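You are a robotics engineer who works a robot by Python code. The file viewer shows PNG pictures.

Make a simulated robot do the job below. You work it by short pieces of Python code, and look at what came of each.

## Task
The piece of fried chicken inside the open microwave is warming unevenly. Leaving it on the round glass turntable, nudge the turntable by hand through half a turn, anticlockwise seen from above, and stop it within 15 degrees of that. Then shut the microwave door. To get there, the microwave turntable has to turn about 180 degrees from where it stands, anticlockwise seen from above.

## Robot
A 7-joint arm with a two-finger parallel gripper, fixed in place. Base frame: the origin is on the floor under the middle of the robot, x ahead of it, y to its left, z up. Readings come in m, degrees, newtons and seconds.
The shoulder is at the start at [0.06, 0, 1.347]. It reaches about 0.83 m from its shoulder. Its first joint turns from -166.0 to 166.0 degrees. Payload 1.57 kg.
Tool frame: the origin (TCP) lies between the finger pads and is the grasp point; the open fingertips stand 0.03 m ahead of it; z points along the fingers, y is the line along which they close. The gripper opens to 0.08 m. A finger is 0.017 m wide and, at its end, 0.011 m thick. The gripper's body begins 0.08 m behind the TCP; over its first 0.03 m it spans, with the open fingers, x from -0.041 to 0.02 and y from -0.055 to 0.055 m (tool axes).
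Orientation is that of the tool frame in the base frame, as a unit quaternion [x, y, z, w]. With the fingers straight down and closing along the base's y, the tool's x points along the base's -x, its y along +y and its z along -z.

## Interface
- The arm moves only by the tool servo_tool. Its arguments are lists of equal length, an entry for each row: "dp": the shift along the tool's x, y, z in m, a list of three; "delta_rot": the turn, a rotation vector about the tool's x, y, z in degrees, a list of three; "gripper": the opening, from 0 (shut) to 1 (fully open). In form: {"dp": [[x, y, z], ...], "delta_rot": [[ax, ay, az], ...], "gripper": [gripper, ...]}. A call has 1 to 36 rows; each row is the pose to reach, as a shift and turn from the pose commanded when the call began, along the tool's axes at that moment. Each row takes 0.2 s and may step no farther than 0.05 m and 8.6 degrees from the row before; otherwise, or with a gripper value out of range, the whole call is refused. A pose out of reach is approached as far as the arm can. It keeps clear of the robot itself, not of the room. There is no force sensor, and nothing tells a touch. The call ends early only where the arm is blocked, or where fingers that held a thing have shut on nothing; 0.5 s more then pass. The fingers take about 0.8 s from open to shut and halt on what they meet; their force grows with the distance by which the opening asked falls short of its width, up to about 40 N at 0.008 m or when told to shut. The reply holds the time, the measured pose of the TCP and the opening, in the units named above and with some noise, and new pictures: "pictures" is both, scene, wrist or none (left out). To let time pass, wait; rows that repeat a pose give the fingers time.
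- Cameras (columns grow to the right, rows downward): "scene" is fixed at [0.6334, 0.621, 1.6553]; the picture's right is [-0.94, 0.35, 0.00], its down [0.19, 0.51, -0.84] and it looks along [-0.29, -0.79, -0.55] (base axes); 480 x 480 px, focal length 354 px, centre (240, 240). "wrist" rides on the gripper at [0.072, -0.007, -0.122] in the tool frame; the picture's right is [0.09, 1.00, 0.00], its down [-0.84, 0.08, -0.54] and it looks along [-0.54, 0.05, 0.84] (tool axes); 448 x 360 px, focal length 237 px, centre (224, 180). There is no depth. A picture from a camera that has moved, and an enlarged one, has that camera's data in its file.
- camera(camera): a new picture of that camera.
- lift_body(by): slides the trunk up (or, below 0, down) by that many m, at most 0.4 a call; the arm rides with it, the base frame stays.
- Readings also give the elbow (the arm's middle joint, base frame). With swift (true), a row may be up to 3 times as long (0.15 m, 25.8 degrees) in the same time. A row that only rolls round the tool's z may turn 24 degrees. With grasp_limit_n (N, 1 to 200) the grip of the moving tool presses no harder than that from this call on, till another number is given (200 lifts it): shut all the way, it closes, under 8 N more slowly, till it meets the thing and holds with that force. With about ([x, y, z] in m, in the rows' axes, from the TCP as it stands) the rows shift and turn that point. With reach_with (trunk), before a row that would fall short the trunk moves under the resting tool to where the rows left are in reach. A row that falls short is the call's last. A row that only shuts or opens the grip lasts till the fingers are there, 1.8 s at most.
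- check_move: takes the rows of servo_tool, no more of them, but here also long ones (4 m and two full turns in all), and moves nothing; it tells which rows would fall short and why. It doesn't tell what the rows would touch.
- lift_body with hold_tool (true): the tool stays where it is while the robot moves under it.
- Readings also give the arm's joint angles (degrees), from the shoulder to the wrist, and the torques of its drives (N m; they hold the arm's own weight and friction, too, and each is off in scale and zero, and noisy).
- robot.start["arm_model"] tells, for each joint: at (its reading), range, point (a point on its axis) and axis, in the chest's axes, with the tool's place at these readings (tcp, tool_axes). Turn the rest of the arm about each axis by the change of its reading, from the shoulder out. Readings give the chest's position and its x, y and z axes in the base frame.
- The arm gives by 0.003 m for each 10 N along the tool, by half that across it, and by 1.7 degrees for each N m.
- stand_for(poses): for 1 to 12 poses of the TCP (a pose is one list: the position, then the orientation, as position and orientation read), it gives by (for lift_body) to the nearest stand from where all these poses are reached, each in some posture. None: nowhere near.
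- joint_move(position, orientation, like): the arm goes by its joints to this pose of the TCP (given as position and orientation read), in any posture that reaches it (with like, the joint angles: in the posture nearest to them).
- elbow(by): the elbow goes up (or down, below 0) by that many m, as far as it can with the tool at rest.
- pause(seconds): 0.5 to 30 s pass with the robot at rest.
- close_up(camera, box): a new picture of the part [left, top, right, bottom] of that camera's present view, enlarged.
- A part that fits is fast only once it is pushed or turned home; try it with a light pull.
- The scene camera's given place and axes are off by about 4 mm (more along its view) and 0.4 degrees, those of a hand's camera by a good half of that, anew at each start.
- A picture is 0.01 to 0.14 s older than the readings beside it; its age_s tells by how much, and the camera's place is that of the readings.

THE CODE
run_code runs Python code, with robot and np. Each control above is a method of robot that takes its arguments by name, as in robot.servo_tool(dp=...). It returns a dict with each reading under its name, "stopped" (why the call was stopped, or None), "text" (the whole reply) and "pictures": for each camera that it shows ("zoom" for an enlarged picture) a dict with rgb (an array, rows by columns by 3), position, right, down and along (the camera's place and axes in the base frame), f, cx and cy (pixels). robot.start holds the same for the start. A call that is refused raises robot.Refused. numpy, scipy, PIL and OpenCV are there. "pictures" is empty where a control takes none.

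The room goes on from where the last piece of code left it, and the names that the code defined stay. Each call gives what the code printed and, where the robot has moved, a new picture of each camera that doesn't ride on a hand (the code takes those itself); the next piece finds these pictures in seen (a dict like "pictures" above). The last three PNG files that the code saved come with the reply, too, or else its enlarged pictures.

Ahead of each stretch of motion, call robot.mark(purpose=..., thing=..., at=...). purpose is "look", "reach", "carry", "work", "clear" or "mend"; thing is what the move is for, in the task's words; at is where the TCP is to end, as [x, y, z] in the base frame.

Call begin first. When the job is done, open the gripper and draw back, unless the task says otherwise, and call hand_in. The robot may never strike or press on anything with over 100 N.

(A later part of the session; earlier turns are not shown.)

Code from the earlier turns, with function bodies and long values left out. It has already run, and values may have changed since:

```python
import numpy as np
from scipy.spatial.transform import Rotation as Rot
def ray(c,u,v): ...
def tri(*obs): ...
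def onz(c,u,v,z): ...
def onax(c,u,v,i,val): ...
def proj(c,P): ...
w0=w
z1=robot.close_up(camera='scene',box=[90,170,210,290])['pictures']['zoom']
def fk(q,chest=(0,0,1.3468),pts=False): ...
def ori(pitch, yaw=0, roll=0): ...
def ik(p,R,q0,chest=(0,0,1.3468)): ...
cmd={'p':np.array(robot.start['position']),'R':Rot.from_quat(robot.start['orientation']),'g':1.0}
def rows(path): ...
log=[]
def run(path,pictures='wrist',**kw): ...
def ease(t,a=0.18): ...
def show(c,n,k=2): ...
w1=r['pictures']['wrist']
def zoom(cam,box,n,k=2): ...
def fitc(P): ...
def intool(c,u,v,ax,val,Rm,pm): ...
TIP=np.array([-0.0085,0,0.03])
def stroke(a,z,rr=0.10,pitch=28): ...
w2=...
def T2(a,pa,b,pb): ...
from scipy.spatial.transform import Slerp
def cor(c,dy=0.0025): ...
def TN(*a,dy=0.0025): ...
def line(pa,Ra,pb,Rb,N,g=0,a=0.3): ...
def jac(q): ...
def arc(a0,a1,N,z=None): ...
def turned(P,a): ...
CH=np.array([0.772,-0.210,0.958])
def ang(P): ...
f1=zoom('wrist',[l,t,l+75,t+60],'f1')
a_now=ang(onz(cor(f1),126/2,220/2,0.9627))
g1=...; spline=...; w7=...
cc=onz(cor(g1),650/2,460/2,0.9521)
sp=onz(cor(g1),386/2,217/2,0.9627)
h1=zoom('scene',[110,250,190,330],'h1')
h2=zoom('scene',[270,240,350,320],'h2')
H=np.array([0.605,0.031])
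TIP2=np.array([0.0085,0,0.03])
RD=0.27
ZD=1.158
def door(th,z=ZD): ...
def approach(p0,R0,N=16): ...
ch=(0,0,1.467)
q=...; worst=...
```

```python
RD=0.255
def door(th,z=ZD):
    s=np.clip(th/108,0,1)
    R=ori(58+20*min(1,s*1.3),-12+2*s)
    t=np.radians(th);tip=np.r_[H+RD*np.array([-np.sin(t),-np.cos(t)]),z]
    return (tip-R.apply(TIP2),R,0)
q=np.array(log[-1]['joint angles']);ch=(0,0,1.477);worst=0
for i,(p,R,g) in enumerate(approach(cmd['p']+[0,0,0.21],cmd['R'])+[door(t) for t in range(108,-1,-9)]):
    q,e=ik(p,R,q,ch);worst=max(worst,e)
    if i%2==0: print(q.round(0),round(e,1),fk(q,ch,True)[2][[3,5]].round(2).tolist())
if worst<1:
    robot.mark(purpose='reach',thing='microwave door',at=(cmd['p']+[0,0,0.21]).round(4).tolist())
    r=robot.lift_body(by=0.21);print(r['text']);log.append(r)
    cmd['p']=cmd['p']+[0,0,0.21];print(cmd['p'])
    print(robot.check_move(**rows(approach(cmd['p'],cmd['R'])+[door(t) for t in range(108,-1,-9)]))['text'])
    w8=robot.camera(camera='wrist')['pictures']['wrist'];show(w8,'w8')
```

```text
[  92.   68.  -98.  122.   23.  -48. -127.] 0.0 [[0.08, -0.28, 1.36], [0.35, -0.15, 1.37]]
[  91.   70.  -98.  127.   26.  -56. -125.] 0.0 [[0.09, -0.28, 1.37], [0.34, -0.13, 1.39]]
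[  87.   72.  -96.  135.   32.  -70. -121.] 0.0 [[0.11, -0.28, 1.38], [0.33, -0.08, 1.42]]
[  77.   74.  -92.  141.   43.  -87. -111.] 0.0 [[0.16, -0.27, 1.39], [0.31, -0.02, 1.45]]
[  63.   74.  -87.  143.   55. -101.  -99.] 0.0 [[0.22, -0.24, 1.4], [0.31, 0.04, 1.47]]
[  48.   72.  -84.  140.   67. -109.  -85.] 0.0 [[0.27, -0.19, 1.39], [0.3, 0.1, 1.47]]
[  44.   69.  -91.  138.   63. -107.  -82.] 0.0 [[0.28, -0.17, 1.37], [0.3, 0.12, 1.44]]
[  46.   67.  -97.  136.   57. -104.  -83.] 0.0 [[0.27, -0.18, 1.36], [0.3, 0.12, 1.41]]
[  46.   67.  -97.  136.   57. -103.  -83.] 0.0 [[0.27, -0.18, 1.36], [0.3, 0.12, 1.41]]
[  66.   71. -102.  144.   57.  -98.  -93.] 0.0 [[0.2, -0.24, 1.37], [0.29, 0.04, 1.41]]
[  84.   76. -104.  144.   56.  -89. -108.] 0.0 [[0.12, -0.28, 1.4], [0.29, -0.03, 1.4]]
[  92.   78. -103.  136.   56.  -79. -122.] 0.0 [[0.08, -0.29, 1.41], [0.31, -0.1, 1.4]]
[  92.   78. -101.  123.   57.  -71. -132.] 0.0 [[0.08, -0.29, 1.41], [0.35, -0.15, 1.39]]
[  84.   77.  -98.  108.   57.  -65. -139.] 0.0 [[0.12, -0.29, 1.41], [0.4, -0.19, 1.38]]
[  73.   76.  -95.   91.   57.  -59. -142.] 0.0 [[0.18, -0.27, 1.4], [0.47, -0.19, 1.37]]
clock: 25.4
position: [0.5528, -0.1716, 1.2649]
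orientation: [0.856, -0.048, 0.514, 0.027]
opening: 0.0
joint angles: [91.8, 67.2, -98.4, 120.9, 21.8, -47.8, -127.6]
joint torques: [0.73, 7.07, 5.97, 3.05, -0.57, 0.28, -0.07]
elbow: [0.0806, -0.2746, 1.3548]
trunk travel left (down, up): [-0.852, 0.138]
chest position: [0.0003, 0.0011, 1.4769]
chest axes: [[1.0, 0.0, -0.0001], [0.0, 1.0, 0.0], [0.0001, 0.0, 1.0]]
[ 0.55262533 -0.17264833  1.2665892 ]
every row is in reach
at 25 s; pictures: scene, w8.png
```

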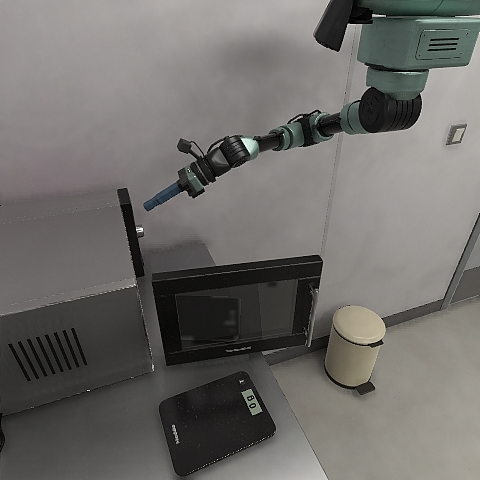

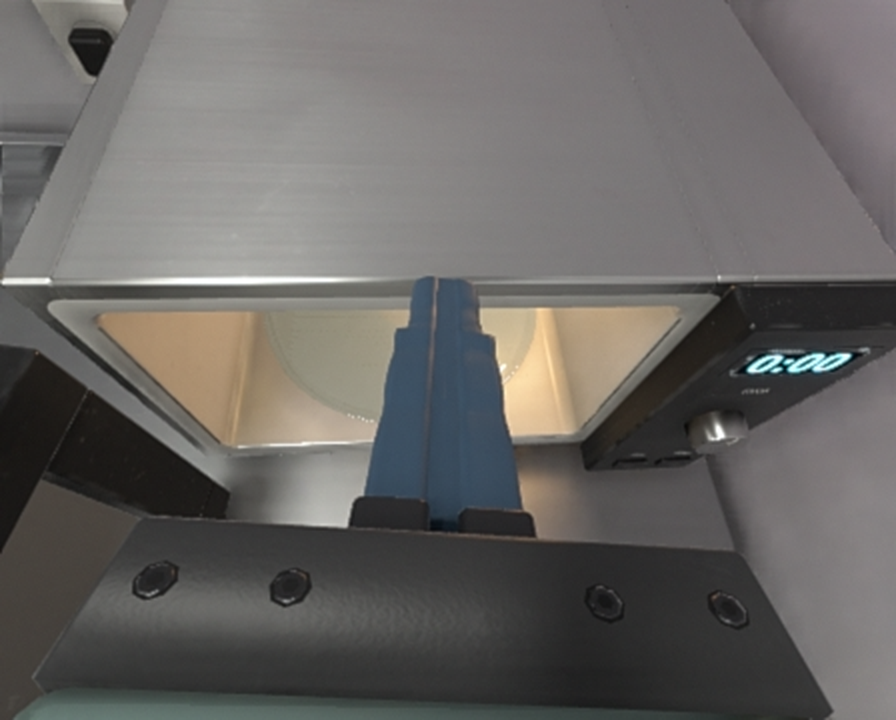

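```python
dt_=tri((cor(w8),19,174.5),(h1,250,141));print('door top',dt_,'panel top',tri((cor(w8),376,164),(z1,164,132)),onax(cor(w8),376,164,1,-0.342))
assert dt_[0][2]<1.20 and abs(dt_[0][1]-0.007)<0.01
path=approach(cmd['p'],cmd['R'])
robot.mark(purpose='reach',thing='microwave door',at=path[-1][0].round(4).tolist())
r=run(path)
w9=r['pictures']['wrist'];show(w9,'w9')
```

```text
door top (array([0.6023, 0.0044, 1.1864]), [0.0013, 0.0013]) panel top (array([ 0.6092, -0.351 ,  1.1833]), [0.0008, 0.0008]) [ 0.6029 -0.342   1.1921]
clock: 29.1
position: [0.3471, 0.1131, 1.1844]
orientation: [0.991, -0.088, 0.103, 0.008]
opening: 0.0
joint angles: [43.6, 78.7, -101.8, 136.0, 62.2, -92.8, -76.5]
joint torques: [0.58, 6.28, 4.38, 1.93, -0.41, -0.19, 0.0]
elbow: [0.2945, -0.1824, 1.4138]
joints allow a turn about the tool's z of: [260.0, -110.0]
trunk travel left (down, up): [-0.852, 0.138]
chest position: [0.0002, 0.0011, 1.4768]
chest axes: [[1.0, 0.0, 0.0], [0.0, 1.0, 0.0], [0.0, 0.0, 1.0]]
stopped None err [-0.0011  0.0008 -0.0012] [ 0.15  0.12 -0.14]
at 29 s; pictures: scene, w9.png
```

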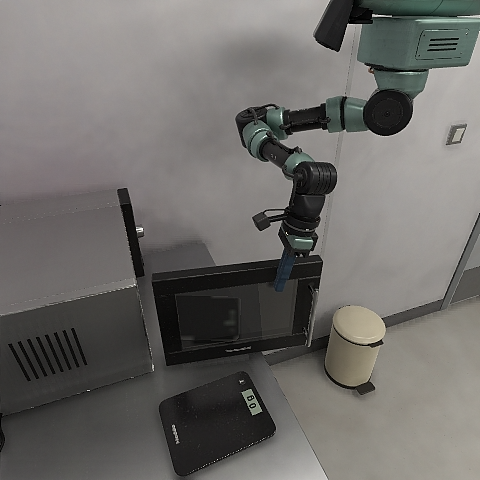

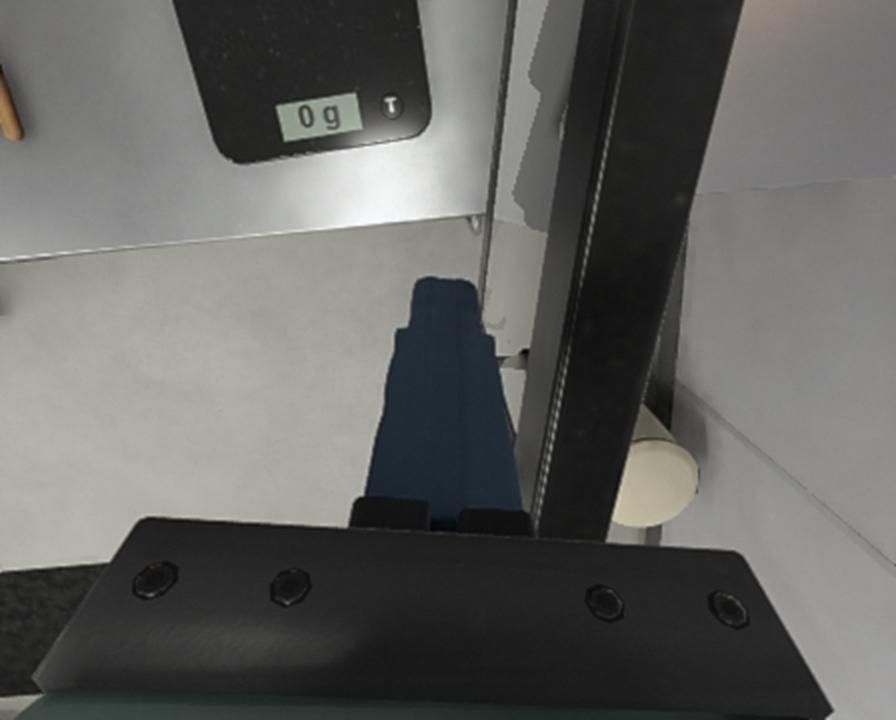

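```python
N=25;TE=0.6
path=[door(108+(TE-108)*ease(i/N,0.3)) for i in range(1,N+1)]
robot.mark(purpose='work',thing='microwave door',at=path[-1][0].round(4).tolist())
r=run(path)
w10=r['pictures']['wrist'];show(w10,'w10')
k1=zoom('scene',[90,170,210,290],'k1')
k2=zoom('wrist',[240,30,448,197],'k2')
```

```text
clock: 34.4
position: [0.5792, -0.2197, 1.1762]
orientation: [0.957, -0.099, 0.271, 0.027]
opening: 0.0
joint angles: [71.6, 83.8, -102.9, 91.5, 62.0, -52.0, -137.4]
joint torques: [0.26, 9.46, 6.13, 0.58, -0.43, 0.19, 0.07]
elbow: [0.1815, -0.2738, 1.4383]
joints allow a turn about the tool's z of: [360.0, -50.0]
trunk travel left (down, up): [-0.852, 0.138]
chest position: [0.0002, 0.0011, 1.4768]
chest axes: [[1.0, 0.0, 0.0], [0.0, 1.0, 0.0], [0.0, 0.0, 1.0]]
stopped None err [-0.0006 -0.0005 -0.0028] [0.16 0.22 0.21]
k1 (480, 480, 3) 1416.1 600.0 280.0
k2 (360, 448, 3) 510.7 -34.5 323.2
at 34 s; pictures: scene, w10.png, k1.png, k2.png
```

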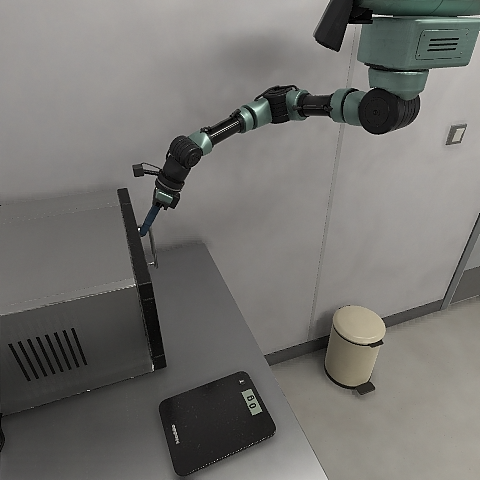

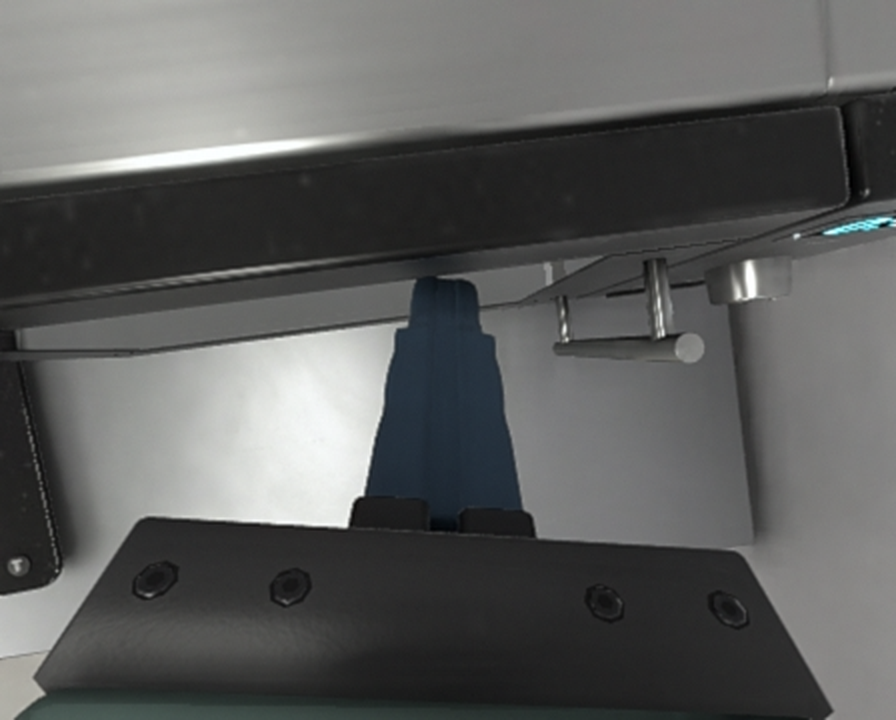

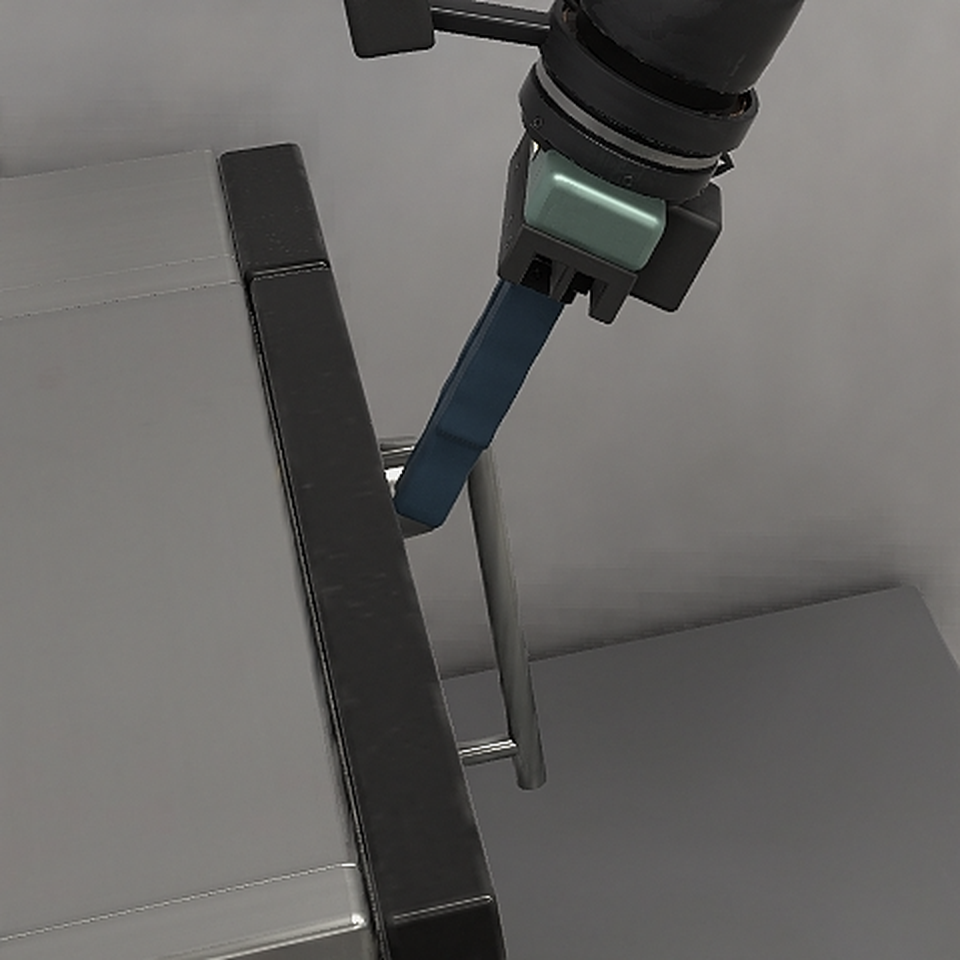

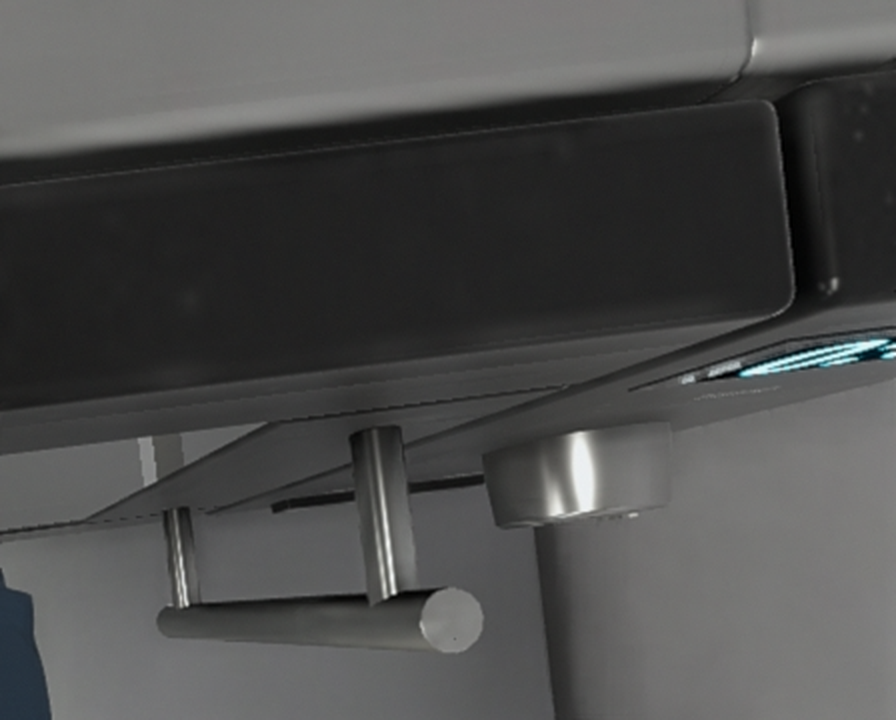

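```python
m1=zoom('scene',[95,175,175,255],'m1')
m2=zoom('wrist',[336,25,448,115],'m2')
m3=zoom('wrist',[160,60,272,150],'m3')
print([onz(k1,u/2,v/2,1.187) for u,v in ((299,145),(330,262),(331,269),(495,897))])
print([onz(cor(w10),u/2,v/2,1.187) for u,v in ((0,205),(835,106),(0,187),(820,96))])
```

```text
m1 (480, 480, 3) 2124.1 870.0 390.0
m2 (360, 448, 3) 948.4 -448.0 620.0
m3 (360, 448, 3) 948.4 256.0 480.0
[array([ 0.6097, -0.4529,  1.187 ]), array([ 0.609 , -0.3462,  1.187 ]), array([ 0.6092, -0.3405,  1.187 ]), array([0.6074, 0.033 , 1.187 ])]
[array([ 0.6323, -0.1046,  1.187 ]), array([ 0.6341, -0.3407,  1.187 ]), array([ 0.6371, -0.1053,  1.187 ]), array([ 0.6374, -0.3365,  1.187 ])]
at 34 s; pictures: m1.png, m2.png, m3.png
```

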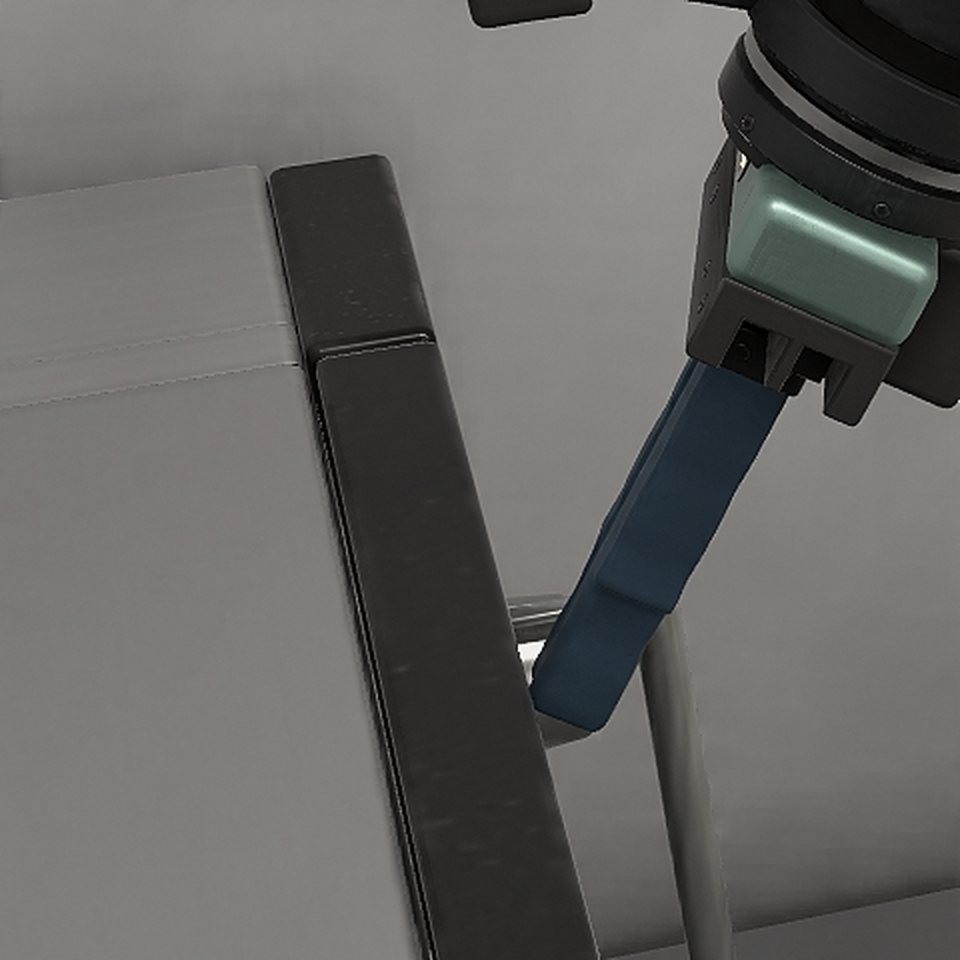

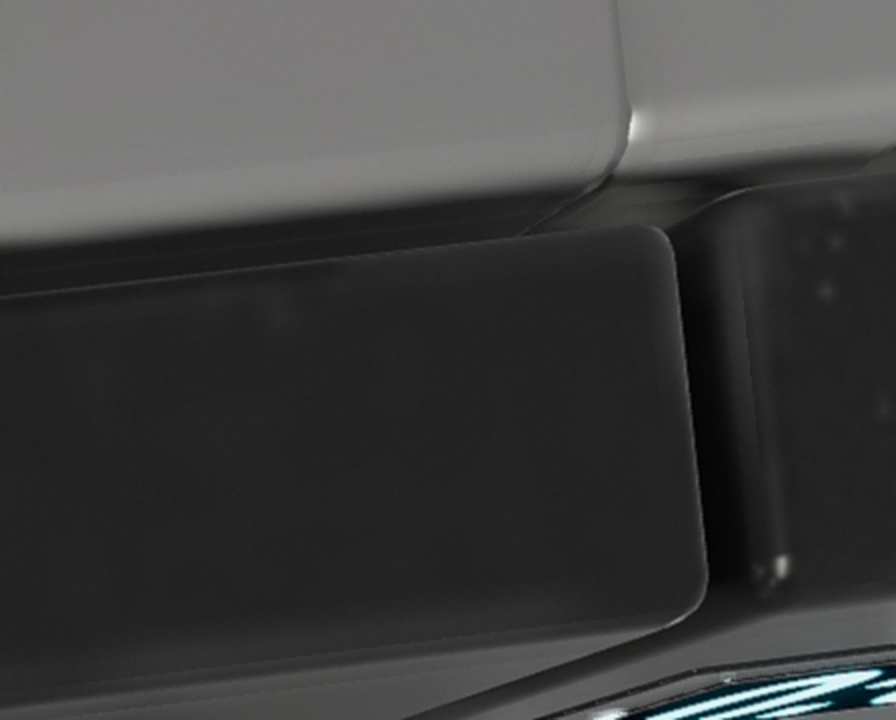

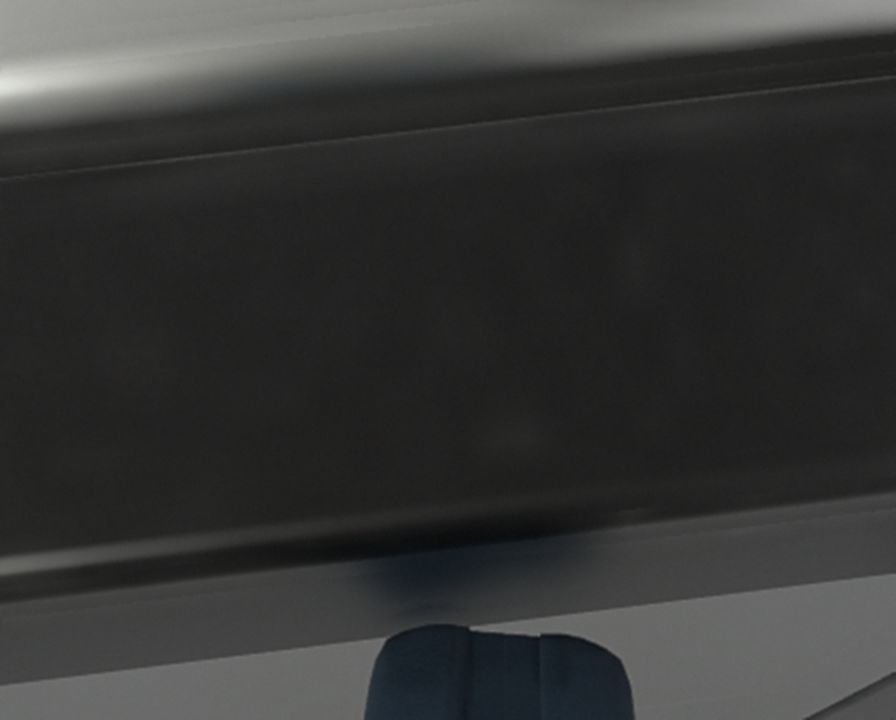

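```python
pE=np.array([0.46,-0.22,1.165]);N=8
path=[(p,R,float(np.clip((i-1)/5,0,1))) for i,(p,R,g) in enumerate(line(cmd['p'],cmd['R'],pE,ori(32,-8),N))]
robot.mark(purpose='clear',thing='microwave door',at=pE.tolist())
r=run(path)
w11=r['pictures']['wrist'];show(w11,'w11')
u,v=proj(cor(w11),turned(CH,180));print(u,v)
l=max(0,int(u-56));t=max(0,int(v-45))
n1=zoom('wrist',[l,t,l+112,t+90],'n1');print(proj(cor(n1),turned(CH,180))*2)
n2=zoom('scene',[95,175,175,255],'n2')
```

```text
clock: 36.3
position: [0.4598, -0.2191, 1.1643]
orientation: [0.872, -0.06, 0.485, 0.032]
opening: 0.0799
joint angles: [111.5, 67.6, -117.9, 121.5, 12.1, -32.9, -126.2]
joint torques: [0.41, 6.5, 4.91, 3.71, -0.3, 0.38, 0.03]
elbow: [-0.0141, -0.2636, 1.3498]
joints allow a turn about the tool's z of: [360.0, -130.0]
trunk travel left (down, up): [-0.852, 0.138]
chest position: [0.0002, 0.001, 1.4768]
chest axes: [[1.0, 0.0, 0.0], [0.0, 1.0, 0.0], [0.0, 0.0, 1.0]]
stopped None err [-0.0002  0.0009 -0.0007] [ 0.11 -0.17  0.2 ]
148.34735877455046 57.232009165611004
n1 (360, 448, 3) 948.4 528.0 672.0
[450.7788702  361.85607332]
n2 (480, 480, 3) 2124.1 870.0 390.0
at 36 s; pictures: scene, w11.png, n1.png, n2.png
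```

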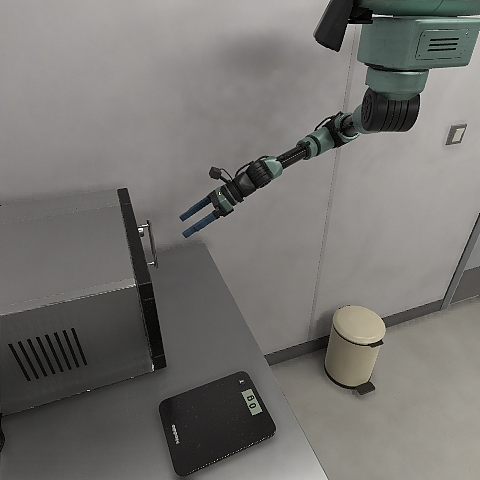

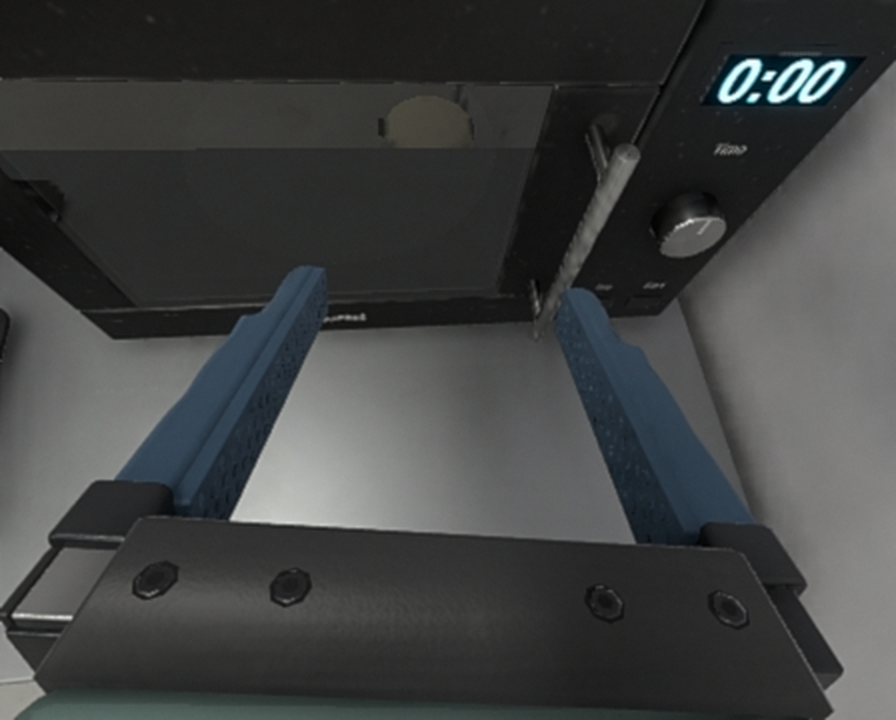

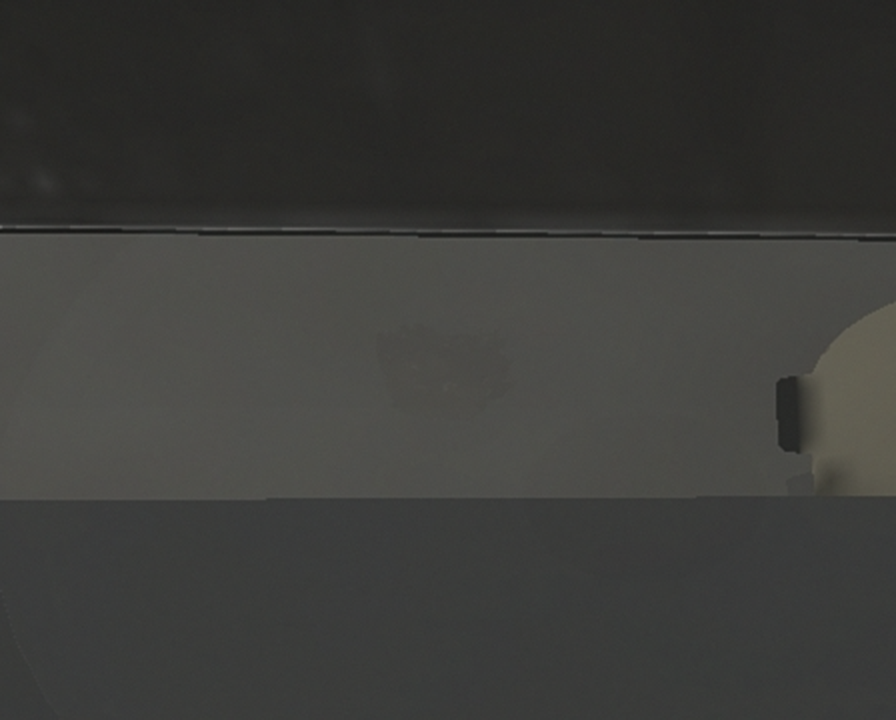

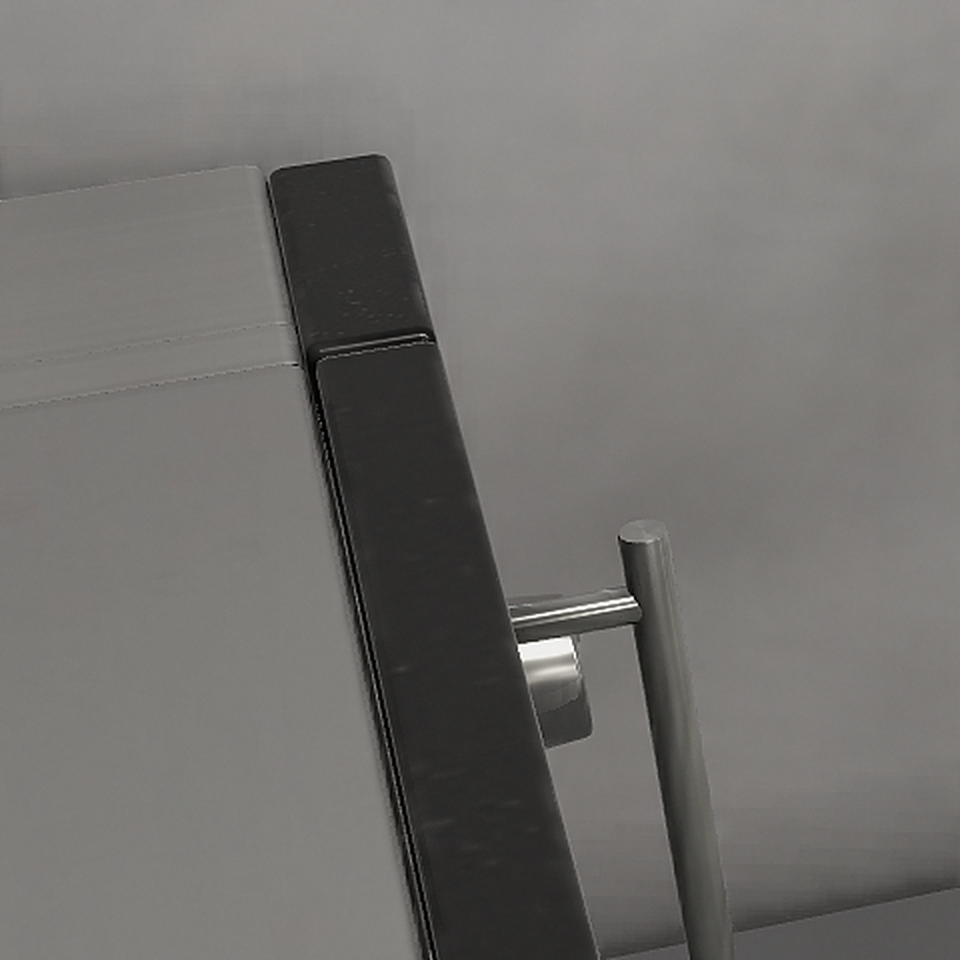

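Request:
hand_in()

```text
Handed in.
```

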